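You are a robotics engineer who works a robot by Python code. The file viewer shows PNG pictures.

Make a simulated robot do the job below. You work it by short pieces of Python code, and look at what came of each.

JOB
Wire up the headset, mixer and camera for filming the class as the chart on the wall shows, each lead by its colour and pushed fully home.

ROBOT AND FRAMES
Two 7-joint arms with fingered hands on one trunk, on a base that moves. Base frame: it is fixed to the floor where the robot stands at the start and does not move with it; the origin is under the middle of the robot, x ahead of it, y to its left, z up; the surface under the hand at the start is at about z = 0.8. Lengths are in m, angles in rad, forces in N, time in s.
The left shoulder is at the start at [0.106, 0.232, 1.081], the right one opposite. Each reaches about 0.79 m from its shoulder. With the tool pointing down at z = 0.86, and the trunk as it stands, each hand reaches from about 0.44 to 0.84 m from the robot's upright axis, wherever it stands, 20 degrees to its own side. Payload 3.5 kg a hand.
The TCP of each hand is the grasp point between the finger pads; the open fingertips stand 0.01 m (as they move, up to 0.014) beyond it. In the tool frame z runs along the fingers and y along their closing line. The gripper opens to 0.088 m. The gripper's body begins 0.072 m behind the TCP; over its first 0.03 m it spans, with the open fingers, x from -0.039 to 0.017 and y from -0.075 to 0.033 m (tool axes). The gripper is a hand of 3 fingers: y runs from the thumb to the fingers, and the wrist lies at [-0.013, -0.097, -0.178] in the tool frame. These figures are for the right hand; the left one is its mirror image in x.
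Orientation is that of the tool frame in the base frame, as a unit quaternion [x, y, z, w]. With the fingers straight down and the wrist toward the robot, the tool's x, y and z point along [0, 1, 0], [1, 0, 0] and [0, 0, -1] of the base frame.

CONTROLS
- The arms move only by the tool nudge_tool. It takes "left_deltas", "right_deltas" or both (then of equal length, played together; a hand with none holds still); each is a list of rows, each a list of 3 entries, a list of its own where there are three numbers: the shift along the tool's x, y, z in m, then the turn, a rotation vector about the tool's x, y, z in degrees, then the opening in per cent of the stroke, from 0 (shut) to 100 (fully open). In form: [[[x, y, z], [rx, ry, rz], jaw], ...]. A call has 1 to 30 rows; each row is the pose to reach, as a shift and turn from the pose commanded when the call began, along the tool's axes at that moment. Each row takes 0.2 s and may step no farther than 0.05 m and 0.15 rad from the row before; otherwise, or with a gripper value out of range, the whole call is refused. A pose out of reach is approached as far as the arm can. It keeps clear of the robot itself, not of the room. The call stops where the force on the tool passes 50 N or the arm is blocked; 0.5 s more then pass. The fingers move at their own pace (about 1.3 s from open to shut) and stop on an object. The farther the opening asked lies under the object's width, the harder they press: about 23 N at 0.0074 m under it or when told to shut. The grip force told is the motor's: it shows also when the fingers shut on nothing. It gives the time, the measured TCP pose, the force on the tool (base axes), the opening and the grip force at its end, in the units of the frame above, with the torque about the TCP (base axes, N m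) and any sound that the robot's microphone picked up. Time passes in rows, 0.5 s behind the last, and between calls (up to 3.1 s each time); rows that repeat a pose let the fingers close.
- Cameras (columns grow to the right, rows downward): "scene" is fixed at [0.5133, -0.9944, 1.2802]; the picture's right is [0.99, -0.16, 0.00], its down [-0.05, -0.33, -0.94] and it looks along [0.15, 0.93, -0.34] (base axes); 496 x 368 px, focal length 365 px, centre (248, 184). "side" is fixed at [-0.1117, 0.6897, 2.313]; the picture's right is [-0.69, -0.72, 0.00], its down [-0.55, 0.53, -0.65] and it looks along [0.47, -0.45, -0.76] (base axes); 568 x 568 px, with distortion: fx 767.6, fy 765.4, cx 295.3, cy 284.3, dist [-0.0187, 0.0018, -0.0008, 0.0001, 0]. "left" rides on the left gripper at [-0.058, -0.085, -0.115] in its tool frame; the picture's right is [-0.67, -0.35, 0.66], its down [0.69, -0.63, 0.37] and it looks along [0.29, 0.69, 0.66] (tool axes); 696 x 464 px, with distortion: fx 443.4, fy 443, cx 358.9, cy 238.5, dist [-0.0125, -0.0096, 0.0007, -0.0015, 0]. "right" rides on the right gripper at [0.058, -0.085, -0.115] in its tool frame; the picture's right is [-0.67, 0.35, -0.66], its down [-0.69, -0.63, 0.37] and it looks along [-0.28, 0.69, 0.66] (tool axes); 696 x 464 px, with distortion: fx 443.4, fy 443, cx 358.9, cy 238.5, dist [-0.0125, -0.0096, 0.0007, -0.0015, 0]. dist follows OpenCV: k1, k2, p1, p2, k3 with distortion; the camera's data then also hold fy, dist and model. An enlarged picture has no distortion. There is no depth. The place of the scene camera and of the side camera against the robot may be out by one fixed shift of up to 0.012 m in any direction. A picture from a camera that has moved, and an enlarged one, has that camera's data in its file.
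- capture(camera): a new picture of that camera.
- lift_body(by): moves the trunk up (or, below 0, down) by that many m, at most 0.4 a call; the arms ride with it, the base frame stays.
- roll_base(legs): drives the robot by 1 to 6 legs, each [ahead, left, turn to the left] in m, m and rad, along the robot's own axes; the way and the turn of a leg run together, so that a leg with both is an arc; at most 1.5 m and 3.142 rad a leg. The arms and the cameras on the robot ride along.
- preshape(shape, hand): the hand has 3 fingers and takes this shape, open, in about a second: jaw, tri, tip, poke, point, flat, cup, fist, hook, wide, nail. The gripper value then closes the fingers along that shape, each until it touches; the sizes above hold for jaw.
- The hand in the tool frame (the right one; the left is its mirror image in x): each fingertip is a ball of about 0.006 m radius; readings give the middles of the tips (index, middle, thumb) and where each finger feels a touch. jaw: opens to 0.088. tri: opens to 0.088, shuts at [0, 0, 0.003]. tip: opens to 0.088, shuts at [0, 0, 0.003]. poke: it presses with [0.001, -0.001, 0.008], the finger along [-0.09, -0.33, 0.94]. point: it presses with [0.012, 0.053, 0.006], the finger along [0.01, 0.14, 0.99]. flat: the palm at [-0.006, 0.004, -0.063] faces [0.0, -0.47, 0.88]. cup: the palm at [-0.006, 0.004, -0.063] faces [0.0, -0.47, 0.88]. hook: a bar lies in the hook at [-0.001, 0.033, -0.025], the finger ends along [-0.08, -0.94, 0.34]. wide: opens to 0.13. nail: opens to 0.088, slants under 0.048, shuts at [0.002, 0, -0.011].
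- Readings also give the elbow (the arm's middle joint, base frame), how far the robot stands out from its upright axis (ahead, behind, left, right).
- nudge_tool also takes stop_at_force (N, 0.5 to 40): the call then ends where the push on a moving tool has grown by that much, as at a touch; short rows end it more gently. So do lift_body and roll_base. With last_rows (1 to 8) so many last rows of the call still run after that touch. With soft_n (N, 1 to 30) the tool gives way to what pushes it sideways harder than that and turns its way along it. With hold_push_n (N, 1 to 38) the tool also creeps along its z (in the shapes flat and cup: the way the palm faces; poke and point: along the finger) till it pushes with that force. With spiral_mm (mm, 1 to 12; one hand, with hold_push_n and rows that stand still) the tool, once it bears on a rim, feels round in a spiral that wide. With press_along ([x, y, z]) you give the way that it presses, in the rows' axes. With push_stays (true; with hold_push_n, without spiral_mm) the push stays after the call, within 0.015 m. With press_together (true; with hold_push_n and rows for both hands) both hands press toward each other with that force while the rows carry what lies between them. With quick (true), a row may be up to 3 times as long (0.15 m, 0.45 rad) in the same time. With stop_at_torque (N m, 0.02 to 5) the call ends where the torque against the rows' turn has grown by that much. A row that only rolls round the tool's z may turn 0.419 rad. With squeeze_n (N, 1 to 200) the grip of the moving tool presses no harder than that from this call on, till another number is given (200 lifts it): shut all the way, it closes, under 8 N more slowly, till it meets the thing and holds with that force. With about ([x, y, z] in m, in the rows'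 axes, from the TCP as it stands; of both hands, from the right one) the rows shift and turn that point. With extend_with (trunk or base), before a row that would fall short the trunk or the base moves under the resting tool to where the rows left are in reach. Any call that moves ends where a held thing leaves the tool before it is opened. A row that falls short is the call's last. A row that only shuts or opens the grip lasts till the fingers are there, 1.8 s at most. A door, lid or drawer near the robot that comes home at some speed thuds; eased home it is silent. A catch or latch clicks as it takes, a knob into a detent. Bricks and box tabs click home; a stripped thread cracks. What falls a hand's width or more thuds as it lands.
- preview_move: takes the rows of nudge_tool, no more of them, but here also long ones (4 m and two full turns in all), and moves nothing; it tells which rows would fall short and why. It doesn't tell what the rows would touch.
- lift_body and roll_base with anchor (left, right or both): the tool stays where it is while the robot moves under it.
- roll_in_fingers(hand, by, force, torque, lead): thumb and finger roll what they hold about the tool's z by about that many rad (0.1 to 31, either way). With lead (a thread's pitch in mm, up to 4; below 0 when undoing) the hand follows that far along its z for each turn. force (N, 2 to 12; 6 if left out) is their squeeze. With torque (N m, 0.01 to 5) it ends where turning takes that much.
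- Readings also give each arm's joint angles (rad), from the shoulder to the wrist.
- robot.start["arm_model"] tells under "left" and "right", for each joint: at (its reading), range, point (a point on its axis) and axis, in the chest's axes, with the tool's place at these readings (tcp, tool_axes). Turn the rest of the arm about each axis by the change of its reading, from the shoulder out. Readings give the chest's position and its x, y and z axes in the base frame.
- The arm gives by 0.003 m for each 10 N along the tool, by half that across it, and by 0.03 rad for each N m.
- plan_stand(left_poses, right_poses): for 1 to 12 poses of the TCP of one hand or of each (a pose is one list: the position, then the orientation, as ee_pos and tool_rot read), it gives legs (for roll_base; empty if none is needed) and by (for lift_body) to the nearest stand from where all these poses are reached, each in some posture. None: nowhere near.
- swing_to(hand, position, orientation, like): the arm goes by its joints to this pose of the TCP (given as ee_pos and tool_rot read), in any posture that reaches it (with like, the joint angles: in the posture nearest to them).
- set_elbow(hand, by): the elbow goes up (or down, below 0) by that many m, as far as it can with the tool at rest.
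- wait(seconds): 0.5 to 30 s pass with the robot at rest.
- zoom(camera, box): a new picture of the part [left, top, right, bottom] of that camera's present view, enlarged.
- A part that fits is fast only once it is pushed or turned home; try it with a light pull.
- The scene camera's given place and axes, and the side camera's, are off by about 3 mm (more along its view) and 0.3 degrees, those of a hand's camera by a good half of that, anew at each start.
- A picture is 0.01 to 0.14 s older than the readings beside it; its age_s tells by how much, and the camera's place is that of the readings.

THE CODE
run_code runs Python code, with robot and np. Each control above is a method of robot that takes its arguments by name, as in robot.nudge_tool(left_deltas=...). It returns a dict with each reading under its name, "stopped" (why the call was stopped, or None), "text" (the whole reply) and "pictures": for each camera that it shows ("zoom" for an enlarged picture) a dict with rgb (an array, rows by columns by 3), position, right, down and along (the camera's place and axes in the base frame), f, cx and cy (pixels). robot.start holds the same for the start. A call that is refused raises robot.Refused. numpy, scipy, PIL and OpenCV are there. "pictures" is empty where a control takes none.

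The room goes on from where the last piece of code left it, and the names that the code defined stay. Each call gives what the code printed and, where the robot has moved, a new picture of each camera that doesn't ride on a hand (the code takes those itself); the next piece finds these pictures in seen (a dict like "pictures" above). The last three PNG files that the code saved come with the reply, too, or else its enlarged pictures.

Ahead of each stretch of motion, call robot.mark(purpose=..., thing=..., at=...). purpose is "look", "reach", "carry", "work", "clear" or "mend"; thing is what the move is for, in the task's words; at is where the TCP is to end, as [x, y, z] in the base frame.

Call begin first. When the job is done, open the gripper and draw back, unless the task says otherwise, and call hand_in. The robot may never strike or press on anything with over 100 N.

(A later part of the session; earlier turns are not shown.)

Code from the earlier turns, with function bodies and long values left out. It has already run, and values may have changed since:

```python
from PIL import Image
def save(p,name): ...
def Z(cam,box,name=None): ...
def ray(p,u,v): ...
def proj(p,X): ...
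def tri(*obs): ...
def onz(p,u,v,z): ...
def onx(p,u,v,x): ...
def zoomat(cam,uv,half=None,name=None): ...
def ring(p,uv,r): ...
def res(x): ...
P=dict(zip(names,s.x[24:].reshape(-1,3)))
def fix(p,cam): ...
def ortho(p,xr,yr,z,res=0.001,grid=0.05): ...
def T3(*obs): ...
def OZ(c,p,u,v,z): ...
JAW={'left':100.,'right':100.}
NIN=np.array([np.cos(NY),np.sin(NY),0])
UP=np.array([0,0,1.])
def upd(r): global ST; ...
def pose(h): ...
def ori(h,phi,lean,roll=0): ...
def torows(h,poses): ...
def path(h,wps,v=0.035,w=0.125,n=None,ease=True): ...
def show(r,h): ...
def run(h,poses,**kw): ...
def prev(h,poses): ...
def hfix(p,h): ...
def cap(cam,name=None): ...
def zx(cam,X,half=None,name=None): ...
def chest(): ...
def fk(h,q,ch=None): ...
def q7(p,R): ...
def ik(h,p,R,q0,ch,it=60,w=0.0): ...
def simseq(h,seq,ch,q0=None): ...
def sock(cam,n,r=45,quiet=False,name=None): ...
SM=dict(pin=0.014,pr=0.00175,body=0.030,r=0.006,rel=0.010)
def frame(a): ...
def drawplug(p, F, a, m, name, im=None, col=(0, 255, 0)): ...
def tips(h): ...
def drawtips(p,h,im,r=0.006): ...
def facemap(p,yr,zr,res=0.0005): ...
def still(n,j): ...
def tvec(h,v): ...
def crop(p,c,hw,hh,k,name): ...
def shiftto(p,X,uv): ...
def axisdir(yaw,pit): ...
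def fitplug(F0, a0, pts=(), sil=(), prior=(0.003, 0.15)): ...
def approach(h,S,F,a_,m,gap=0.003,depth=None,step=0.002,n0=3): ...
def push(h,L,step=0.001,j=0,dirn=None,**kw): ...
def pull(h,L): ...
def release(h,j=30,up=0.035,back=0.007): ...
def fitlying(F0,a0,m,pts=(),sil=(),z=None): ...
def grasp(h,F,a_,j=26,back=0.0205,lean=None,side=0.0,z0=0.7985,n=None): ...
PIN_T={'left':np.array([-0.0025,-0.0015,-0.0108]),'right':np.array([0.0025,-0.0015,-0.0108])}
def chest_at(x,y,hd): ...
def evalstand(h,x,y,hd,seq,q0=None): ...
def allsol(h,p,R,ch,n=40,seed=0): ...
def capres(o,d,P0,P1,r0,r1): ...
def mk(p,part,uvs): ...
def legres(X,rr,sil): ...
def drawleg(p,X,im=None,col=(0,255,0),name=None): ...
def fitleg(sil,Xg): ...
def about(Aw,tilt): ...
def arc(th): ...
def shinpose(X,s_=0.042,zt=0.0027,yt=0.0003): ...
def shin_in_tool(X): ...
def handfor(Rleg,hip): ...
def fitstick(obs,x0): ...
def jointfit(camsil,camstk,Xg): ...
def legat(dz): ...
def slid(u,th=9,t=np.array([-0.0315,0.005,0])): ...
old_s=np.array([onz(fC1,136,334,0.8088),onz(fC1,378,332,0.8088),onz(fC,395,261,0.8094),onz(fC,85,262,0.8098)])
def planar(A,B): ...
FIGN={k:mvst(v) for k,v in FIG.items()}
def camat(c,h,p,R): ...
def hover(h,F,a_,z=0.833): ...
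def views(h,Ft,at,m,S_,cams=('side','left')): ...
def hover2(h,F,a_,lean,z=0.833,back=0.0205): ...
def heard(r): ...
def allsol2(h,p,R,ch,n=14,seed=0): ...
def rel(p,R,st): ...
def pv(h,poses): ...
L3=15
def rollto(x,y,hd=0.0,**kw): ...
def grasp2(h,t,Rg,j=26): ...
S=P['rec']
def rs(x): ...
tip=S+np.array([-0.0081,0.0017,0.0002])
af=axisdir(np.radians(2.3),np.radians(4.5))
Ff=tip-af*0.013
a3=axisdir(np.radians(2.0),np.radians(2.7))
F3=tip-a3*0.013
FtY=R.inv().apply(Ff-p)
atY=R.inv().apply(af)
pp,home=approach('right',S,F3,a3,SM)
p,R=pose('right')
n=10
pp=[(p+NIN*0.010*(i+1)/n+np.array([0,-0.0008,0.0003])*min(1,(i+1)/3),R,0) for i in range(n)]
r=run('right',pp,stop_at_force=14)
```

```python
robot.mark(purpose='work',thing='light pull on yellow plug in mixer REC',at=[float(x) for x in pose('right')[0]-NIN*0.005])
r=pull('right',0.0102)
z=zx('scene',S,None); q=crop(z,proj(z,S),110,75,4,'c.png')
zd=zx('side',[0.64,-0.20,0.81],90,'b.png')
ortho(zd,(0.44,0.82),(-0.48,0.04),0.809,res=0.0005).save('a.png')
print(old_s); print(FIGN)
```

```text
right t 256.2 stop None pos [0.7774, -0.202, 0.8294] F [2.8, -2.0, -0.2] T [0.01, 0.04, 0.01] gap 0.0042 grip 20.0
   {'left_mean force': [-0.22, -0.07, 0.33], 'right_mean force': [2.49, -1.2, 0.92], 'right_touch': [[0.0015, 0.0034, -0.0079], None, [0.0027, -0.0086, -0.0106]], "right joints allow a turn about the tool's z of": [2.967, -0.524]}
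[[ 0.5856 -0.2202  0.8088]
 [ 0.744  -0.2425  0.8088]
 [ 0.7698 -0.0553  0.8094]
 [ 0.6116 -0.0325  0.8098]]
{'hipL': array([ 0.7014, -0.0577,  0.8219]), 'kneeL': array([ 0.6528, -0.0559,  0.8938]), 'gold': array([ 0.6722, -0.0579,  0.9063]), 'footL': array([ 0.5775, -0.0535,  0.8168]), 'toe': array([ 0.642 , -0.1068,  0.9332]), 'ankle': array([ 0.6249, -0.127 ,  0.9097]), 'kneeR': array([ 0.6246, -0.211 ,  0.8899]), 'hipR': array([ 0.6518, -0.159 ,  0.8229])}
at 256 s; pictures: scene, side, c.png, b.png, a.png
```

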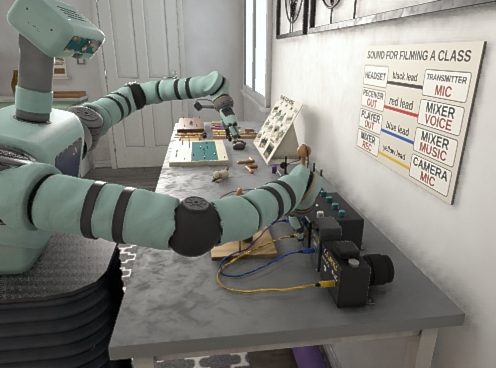

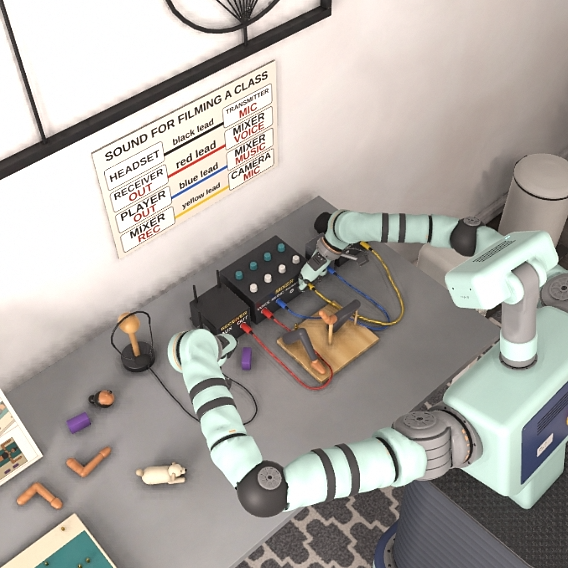

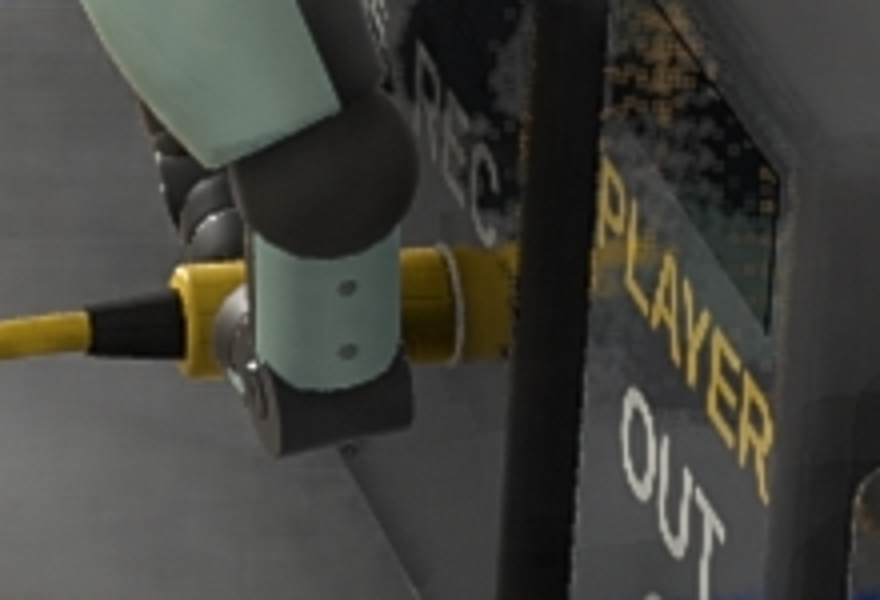

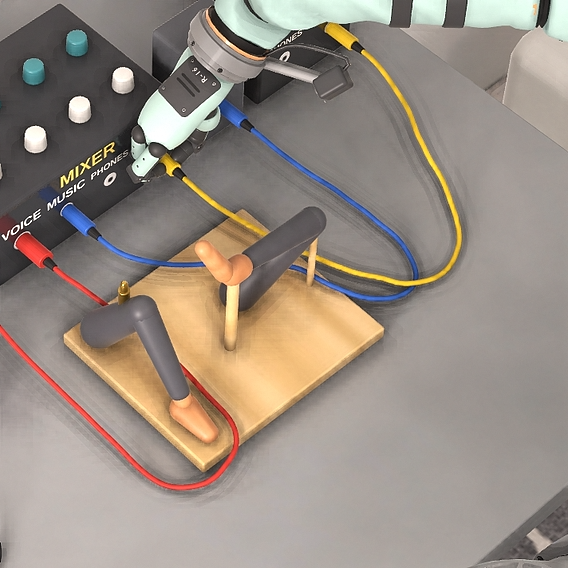

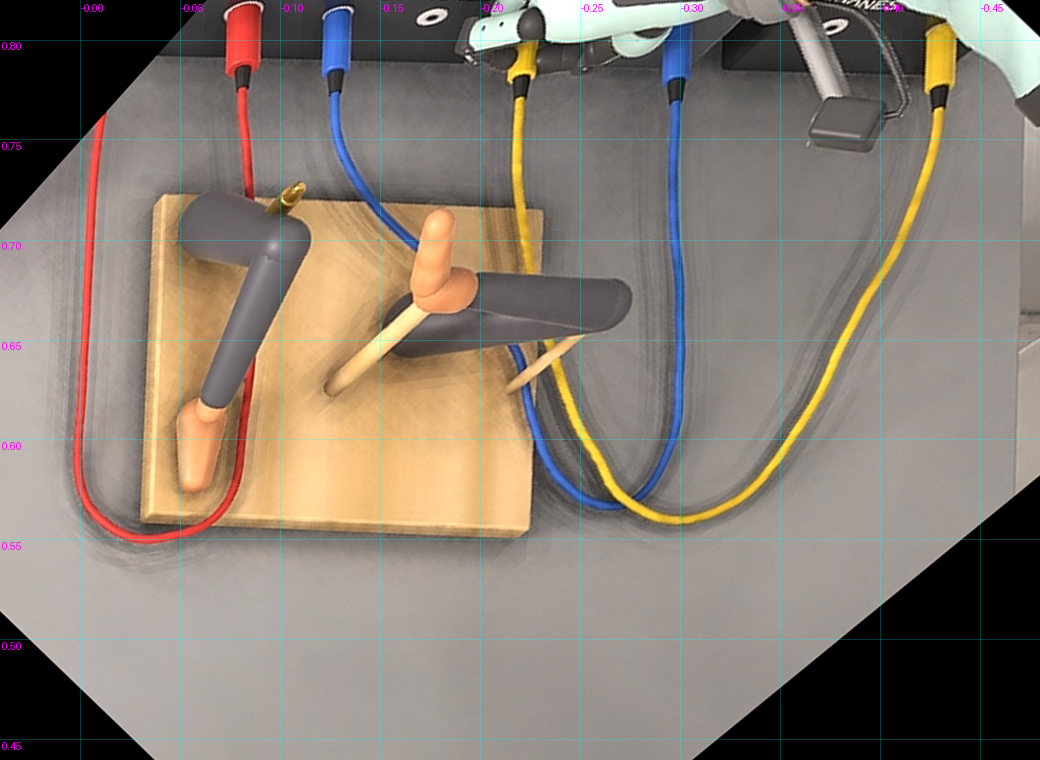

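```python
p,R=pose('right')
Rp=ori('right',-3.5,L3); e0=np.array([0.5585,-0.125,0.806]); dpush=axisdir(np.radians(-3.5),0)
t0=e0-dpush*0.015-Rp.apply(PIN_T['right']); t0[2]=0.7985; print(t0)
seq=[(p-NIN*0.014+UP*0.036,R,25),(np.array([0.72,-0.275,0.885]),Rp,26),(np.array([0.62,-0.31,0.885]),Rp,26),(np.array([0.54,-0.25,0.875]),Rp,26),(t0+[-0.004,-0.015,0.04],Rp,26),(t0,Rp,26),(t0+dpush*0.03,Rp,26)]
print(pv('right',seq))
robot.mark(purpose='clear',thing='yellow plug in mixer REC',at=[float(x) for x in p-NIN*0.014+UP*0.036])
r=run('right',[(p,R,24),(p-NIN*0.002+UP*0.008,R,24),(p-NIN*0.007+UP*0.022,R,25),(p-NIN*0.014+UP*0.036,R,25)])
z=zx('scene',S,None); q=crop(z,proj(z,S),110,75,4,'c.png')
zl=zx('left',[0.73,-0.07,0.83],100,'b.png')
zd=zx('side',[0.73,-0.07,0.83],None,'a.png')
```

```text
[ 0.5488 -0.1229  0.7985]
every row is in reach
right t 258.3 stop None pos [0.7627, -0.2013, 0.8661] F [0.1, -0.4, -0.5] T [0.02, 0.0, -0.01] gap 0.0225 grip 0.1
   {"right joints allow a turn about the tool's z of": [2.443, -0.698]}
at 258 s; pictures: scene, side, c.png, b.png, a.png
```

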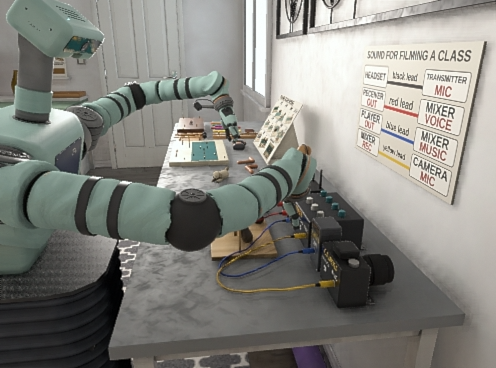

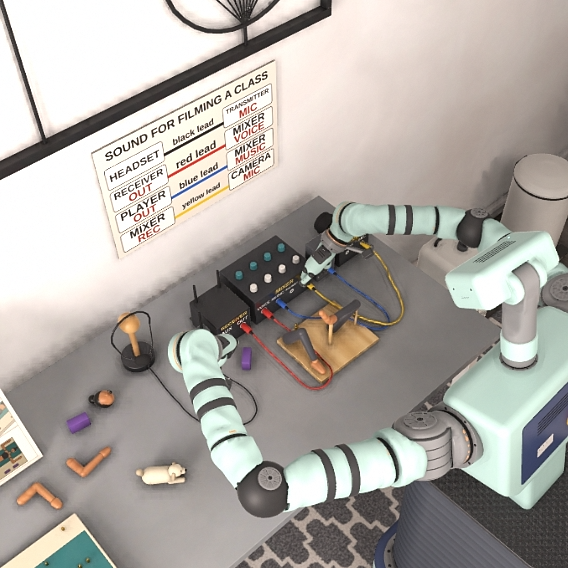

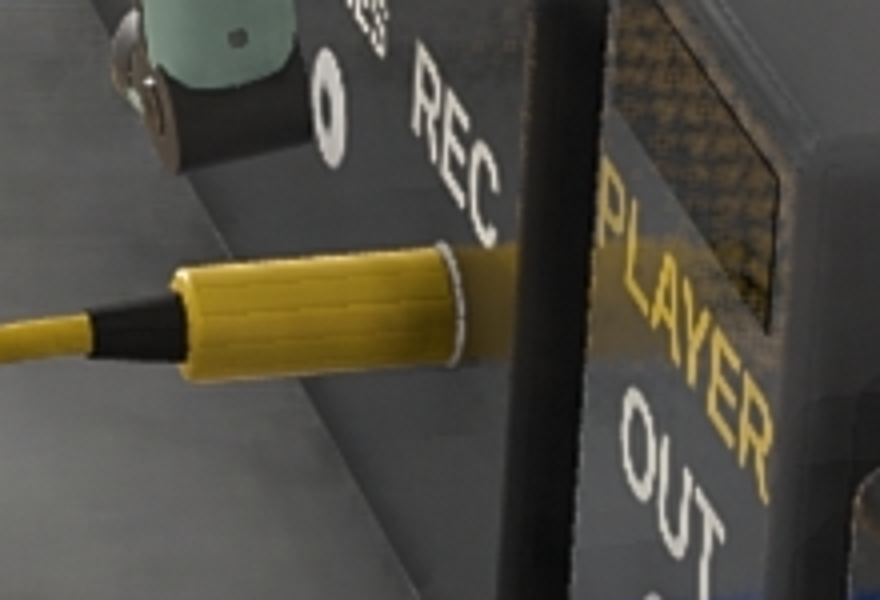

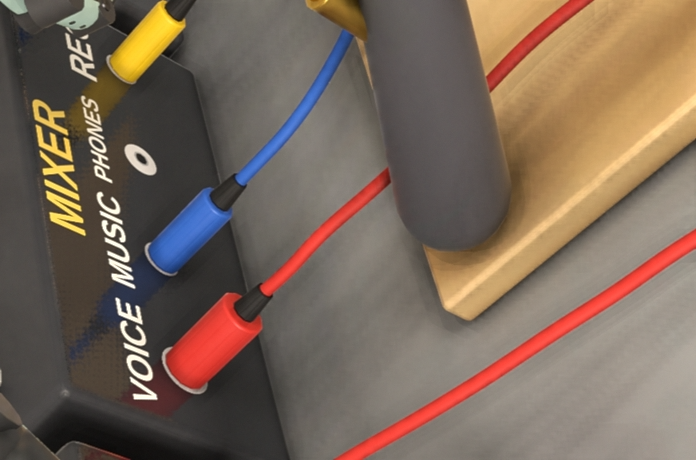

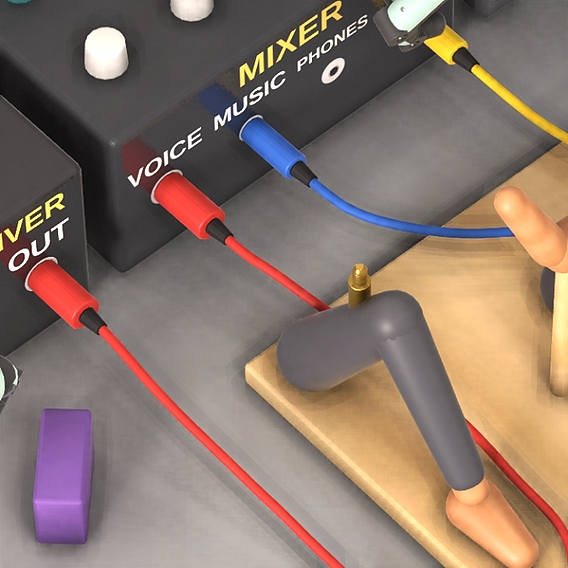

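```python
robot.mark(purpose='reach',thing="near edge of the figure's stand",at=[float(x) for x in t0])
pp=path('right',[(np.array([0.72,-0.275,0.885]),Rp,26),(np.array([0.62,-0.31,0.885]),Rp,26),(np.array([0.54,-0.25,0.875]),Rp,26),(t0+[-0.006,-0.02,0.04],Rp,26),(t0+[-0.002,0,0.006],Rp,26)],v=0.036)
print(len(pp),pv('right',pp))
r=run('right',pp); print(r['right_elbow'],r['right_joint angles'])
zh=zx('right',pose('right')[0]+UP*0.005,160,'b.png')
zd=zx('side',[0.6,-0.125,0.82],None,'a.png')
zs=zx('scene',[0.58,-0.125,0.82],None,'c.png')
```

```text
14 every row is in reach
right t 261.5 stop None pos [0.5457, -0.1232, 0.8057] F [-1.0, 0.0, -0.5] T [-0.03, 0.01, -0.01] gap 0.0225 grip 0.1
   {"right joints allow a turn about the tool's z of": [1.92, -4.538]}
[0.4938, -0.5035, 0.9793] [1.368, 0.663, -1.241, 2.049, 1.225, -1.159, 0.456]
at 262 s; pictures: scene, side, b.png, a.png, c.png
```

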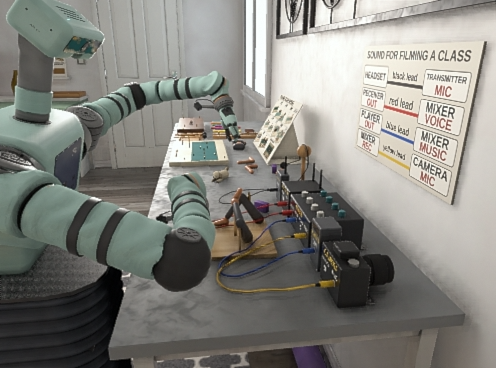

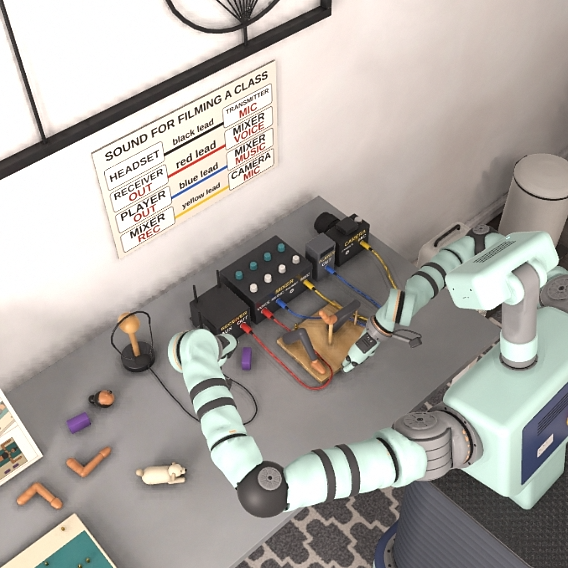

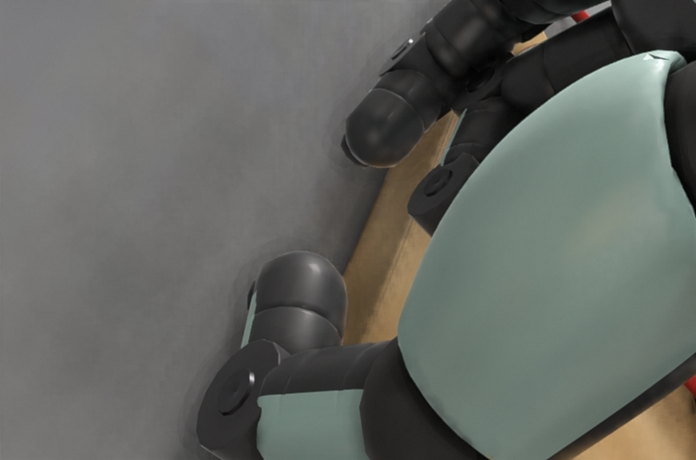

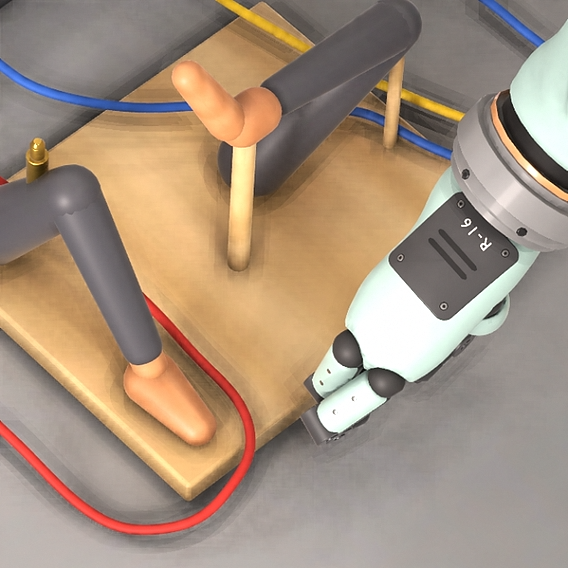

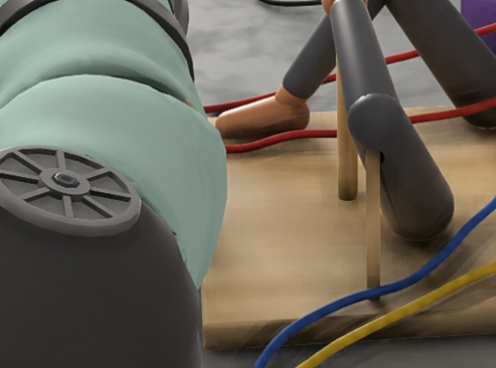

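```python
p,R=pose('right')
r=run('right',[(p+[0.001,0,-0.005],R,26),(p+[0.002,0,-0.0078],R,26)])
p,R=pose('right'); Lp=0.5457+0.0275-p[0]
robot.mark(purpose='work',thing="slide the figure's stand back toward its place",at=[float(p[0]+Lp),float(p[1]),0.797])
us=[0,0.08,0.2,0.3,0.39,0.48,0.57,0.66,0.75,0.84,0.92,0.97,1.0]
r=run('right',[(p+np.array([Lp*u,0,0]),R,26) for u in us],hold_push_n=1.2,press_along=tvec('right',-UP))
print(heard(r))
zd=zx('side',[0.64,-0.16,0.81],80,'b.png')
ortho(zd,(0.48,0.82),(-0.40,0.04),0.809,res=0.0005).save('a.png')
zs=zx('scene',[0.66,-0.125,0.85],None,'c.png')
```

```text
right t 262.2 stop None pos [0.5461, -0.1223, 0.797] F [0.3, -0.3, -0.2] T [-0.02, 0.03, -0.02] gap 0.0225 grip 0.1
   {"right joints allow a turn about the tool's z of": [1.92, -4.363]}
right t 265.2 stop None pos [0.5738, -0.1232, 0.7969] F [-2.5, 0.4, 1.5] T [0.04, -0.07, 0.0] gap 0.0227 grip 0.1
   {'right_touch': [[0.0049, 0.0154, -0.0037], None, [-0.0071, -0.035, -0.0138]], "right joints allow a turn about the tool's z of": [2.094, -4.363]}
[]
at 265 s; pictures: scene, side, b.png, a.png, c.png
```

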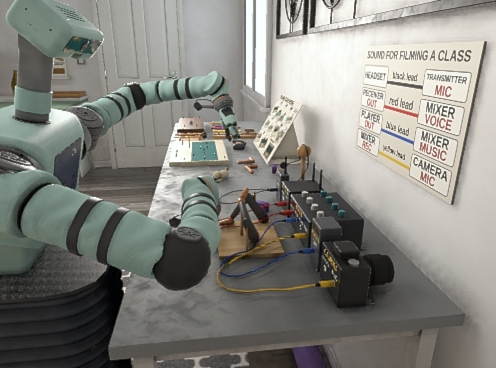

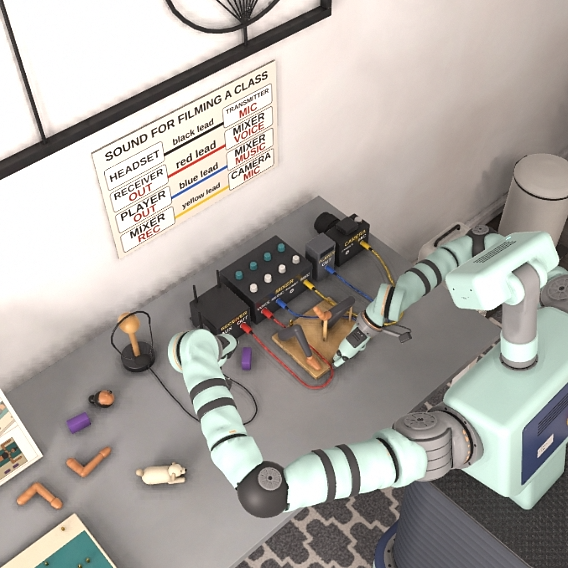

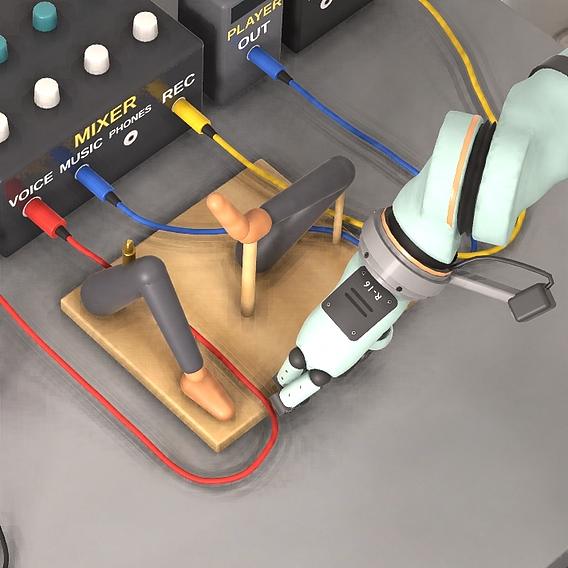

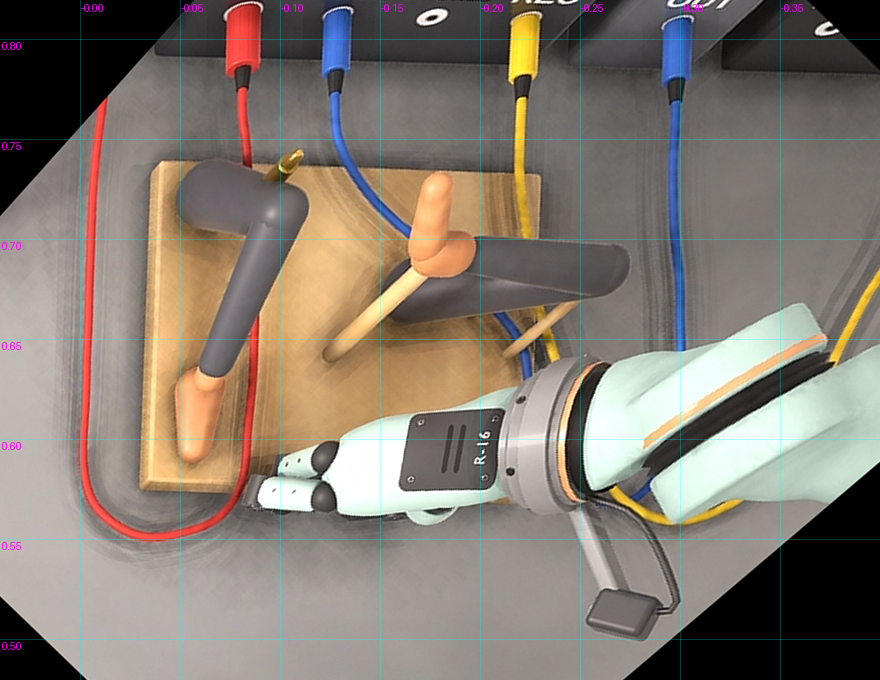

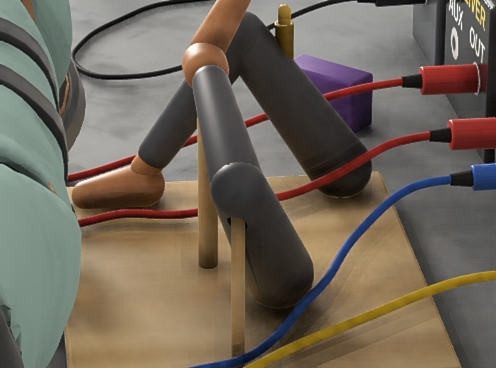

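```python
p,R=pose('right'); pl,Rl=pose('left')
endR=np.array([0.52,-0.33,1.0]); endL=np.array([0.60,0.20,1.04])
robot.mark(purpose='clear',thing='finished wiring',at=[float(x) for x in endR])
ppR=path('right',[(p+[-0.018,-0.002,0.012],R,26),(p+[-0.04,-0.03,0.08],R,45),(endR,ori('right',-15,L3),100)],v=0.035)
ppL=path('left',[(endL,Rl,100)],n=len(ppR))
print(len(ppR),len(ppL),pv('right',ppR),pv('left',ppL))
r=upd(robot.nudge_tool(right_deltas=torows('right',ppR),left_deltas=torows('left',ppL))); JAW['right']=JAW['left']=100; show(r,'right'); show(r,'left'); print(heard(r))
z1=zx('side',[0.78,0.06,0.84],None,'a.png')
z2=zx('side',[0.78,-0.16,0.84],None,'b.png')
z3=zx('side',[0.78,-0.35,0.84],None,'c.png')
```

```text
10 10 every row is in reach every row is in reach
right t 267.7 stop None pos [0.5188, -0.3286, 0.9983] F [-0.2, 0.2, 0.4] T [0.03, 0.01, 0.02] gap 0.0756 grip 0.2
   {"left joints allow a turn about the tool's z of": [0.175, -2.443], "right joints allow a turn about the tool's z of": [0.175, -1.222]}
left t 267.7 stop None pos [0.6011, 0.1994, 1.0402] F [0.5, 0.4, -0.2] T [-0.01, -0.03, 0.02] gap 0.0834 grip 0.1
   {"left joints allow a turn about the tool's z of": [0.175, -2.443], "right joints allow a turn about the tool's z of": [0.175, -1.222]}
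[]
at 269 s; pictures: scene, side, a.png, b.png, c.png
```

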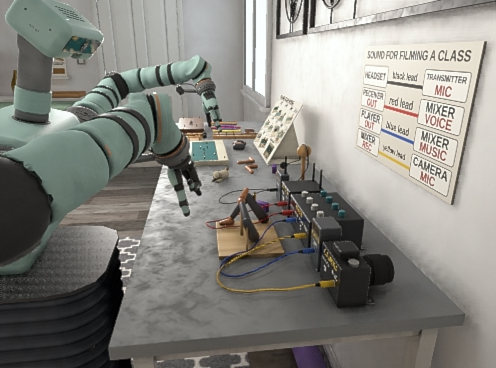

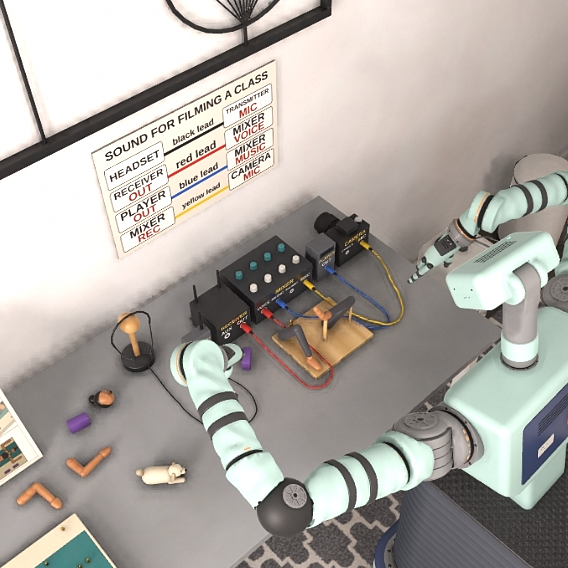

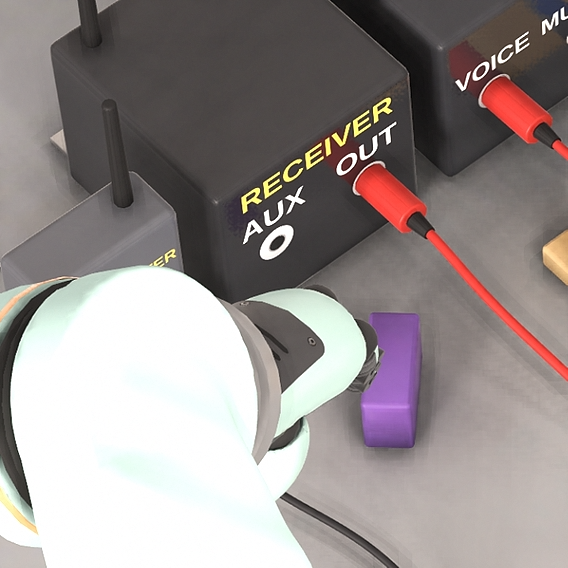

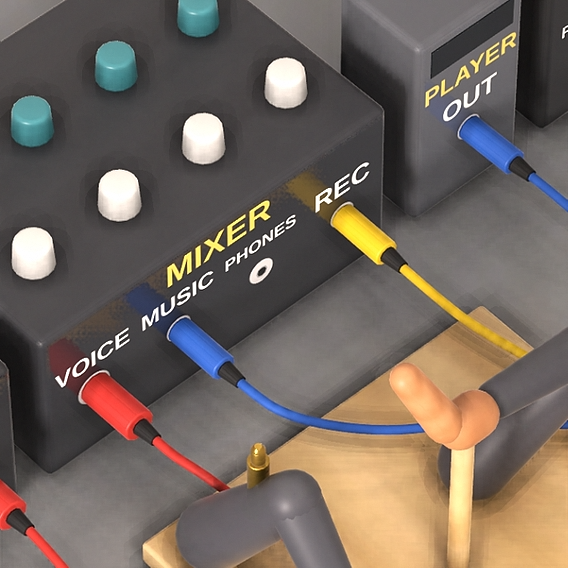

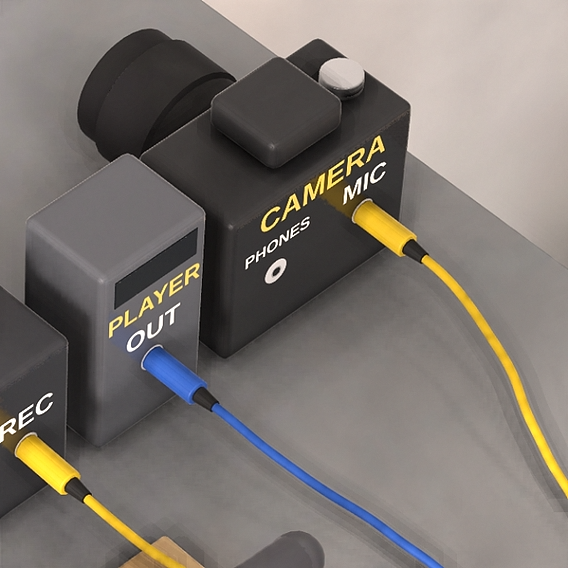

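```python
print({k:np.round(v,4) for k,v in P.items()})
keys=[k for k in P if k in ('music','rec','player','cammic')]
others=[k for k in P if k not in keys]; print(others)
tiles=[]
cands=[np.array([0.80,0.12,0.8392]),np.array([0.797,0.0,0.835]),np.array([0.7955,-0.066,0.8392]),P['music'],P['rec'],P['player'],P['cammic']]
for X in cands:
    z=zx('scene',X,None); q=crop(z,proj(z,X-NIN*0.012),75,45,3,'t.png'); tiles.append(q['rgb'].astype(np.uint8))
tiles.append(np.zeros_like(tiles[0]))
Image.fromarray(np.vstack([np.hstack(tiles[i:i+2]) for i in (0,2,4,6)])).save('a.png')
a0=robot.start['pictures']['side']['rgb'].astype(np.uint8); a1=cap('side')['rgb'].astype(np.uint8)
Image.fromarray(np.hstack([a0[180:568,0:440],a1[180:568,0:440]])).resize((1584,698),Image.BICUBIC).save('b.png')
zd=zx('side',[0.66,-0.14,0.81],70)
ortho(zd,(0.52,0.82),(-0.30,0.02),0.809,res=0.0004).save('c.png')
```

```text
{'b1back': array([ 0.6422, -0.2818,  0.8055]), 'b2back': array([ 0.6477, -0.3547,  0.8048]), 'bc_fl': array([ 0.7699, -0.0555,  0.8094]), 'bc_fr': array([ 0.7438, -0.2429,  0.8088]), 'bc_nl': array([ 0.6107, -0.0337,  0.81  ]), 'bc_nr': array([ 0.5859, -0.2195,  0.8085]), 'cammic': array([ 0.7868, -0.4086,  0.8392]), 'camph': array([ 0.7882, -0.3543,  0.8387]), 'gold': array([ 0.7177, -0.0677,  0.9063]), 'kback': array([0.6688, 0.1477, 0.8051]), 'music': array([ 0.7945, -0.1124,  0.8392]), 'phones': array([ 0.7934, -0.1585,  0.8392]), 'player': array([ 0.7902, -0.2791,  0.8392]), 'r1back': array([ 0.5477, -0.2486,  0.8097]), 'r1tip': array([ 0.5271, -0.185 ,  0.8049]), 'r2back': array([ 0.4786, -0.2679,  0.8078]), 'rec': array([ 0.7918, -0.2047,  0.8392]), 'rxaux': array([0.7986, 0.0491, 0.8386]), 'rxout': array([0.7974, 0.0012, 0.8392]), 'txmic': array([0.8004, 0.1248, 0.8395]), 'voice':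 array([ 0.7957, -0.066 ,  0.8392])}
['b1back', 'b2back', 'bc_fl', 'bc_fr', 'bc_nl', 'bc_nr', 'camph', 'gold', 'kback', 'phones', 'r1back', 'r1tip', 'r2back', 'rxaux', 'rxout', 'txmic', 'voice']
at 273 s; pictures: a.png, b.png, c.png
```

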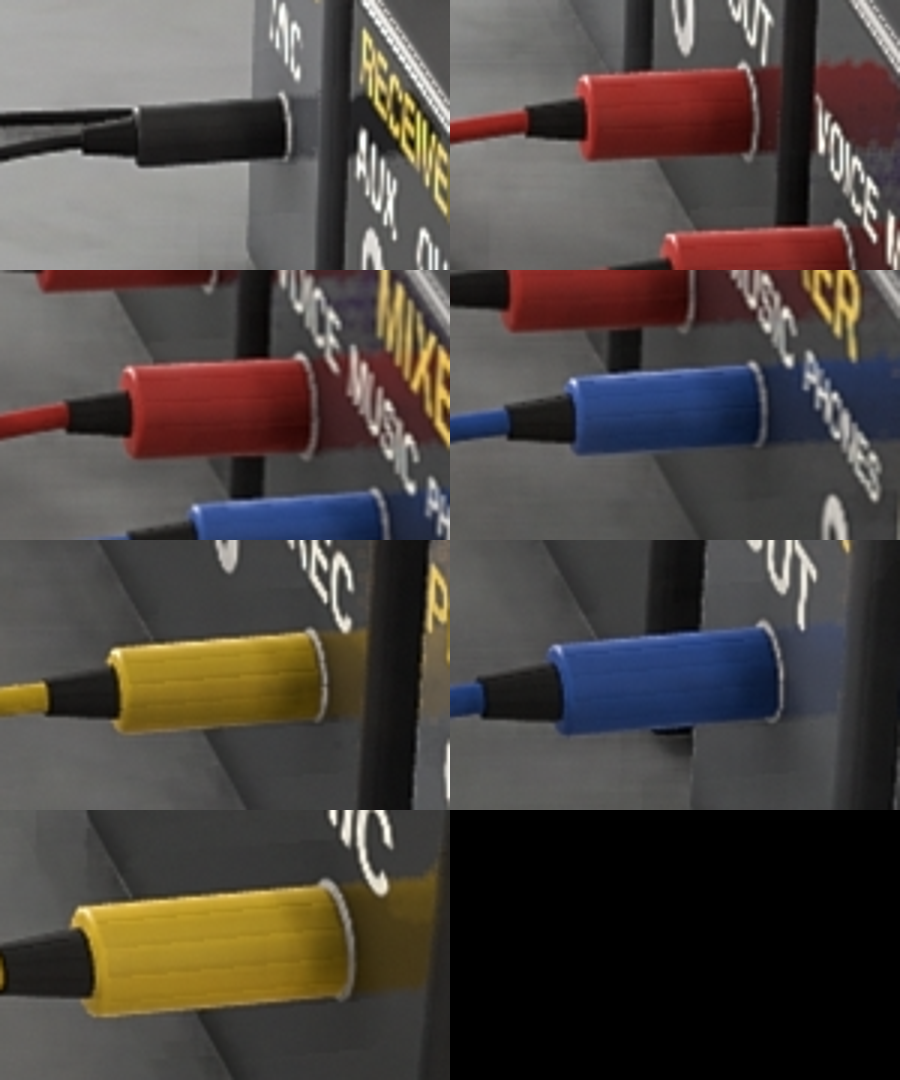

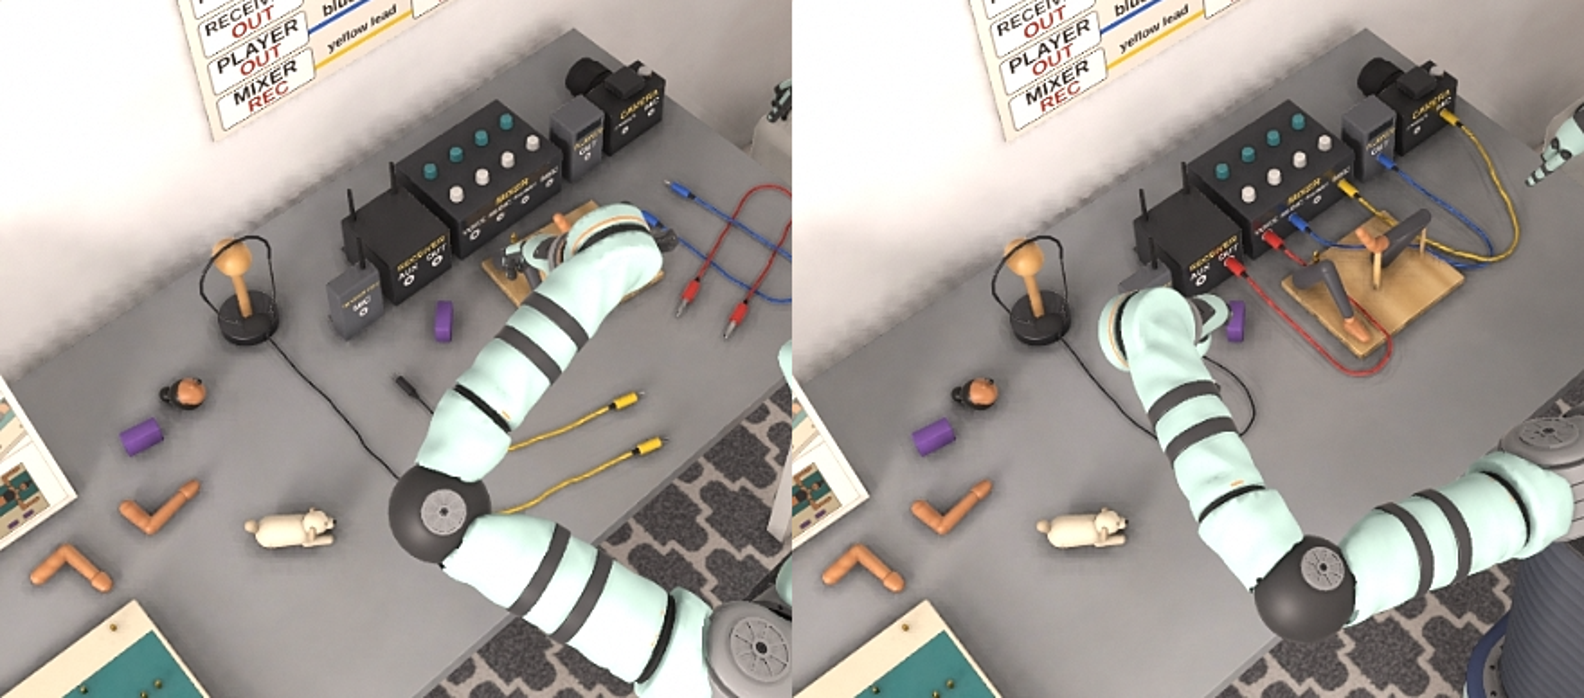

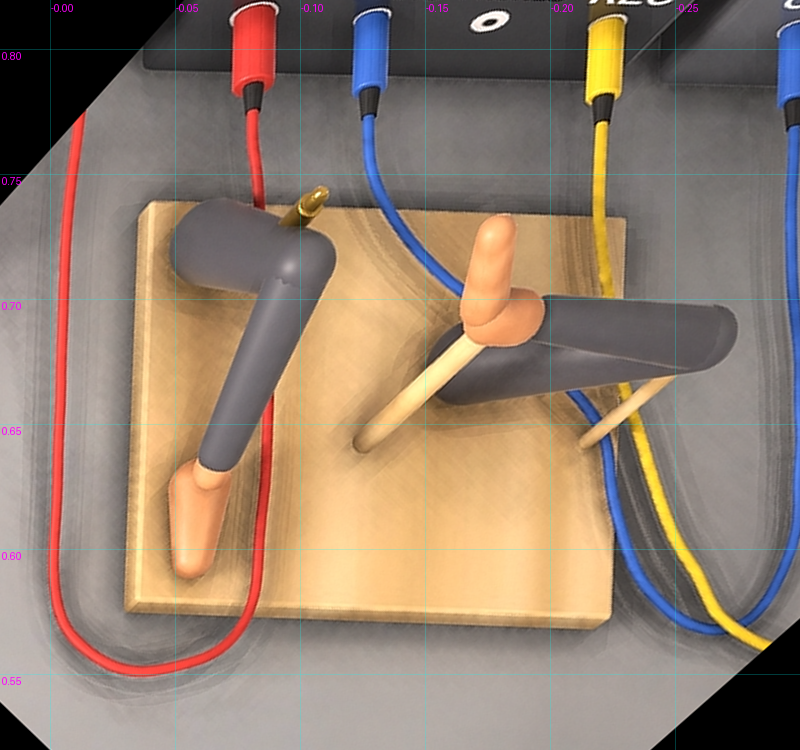

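Request:
hand_in()

```text
Handed in.
```

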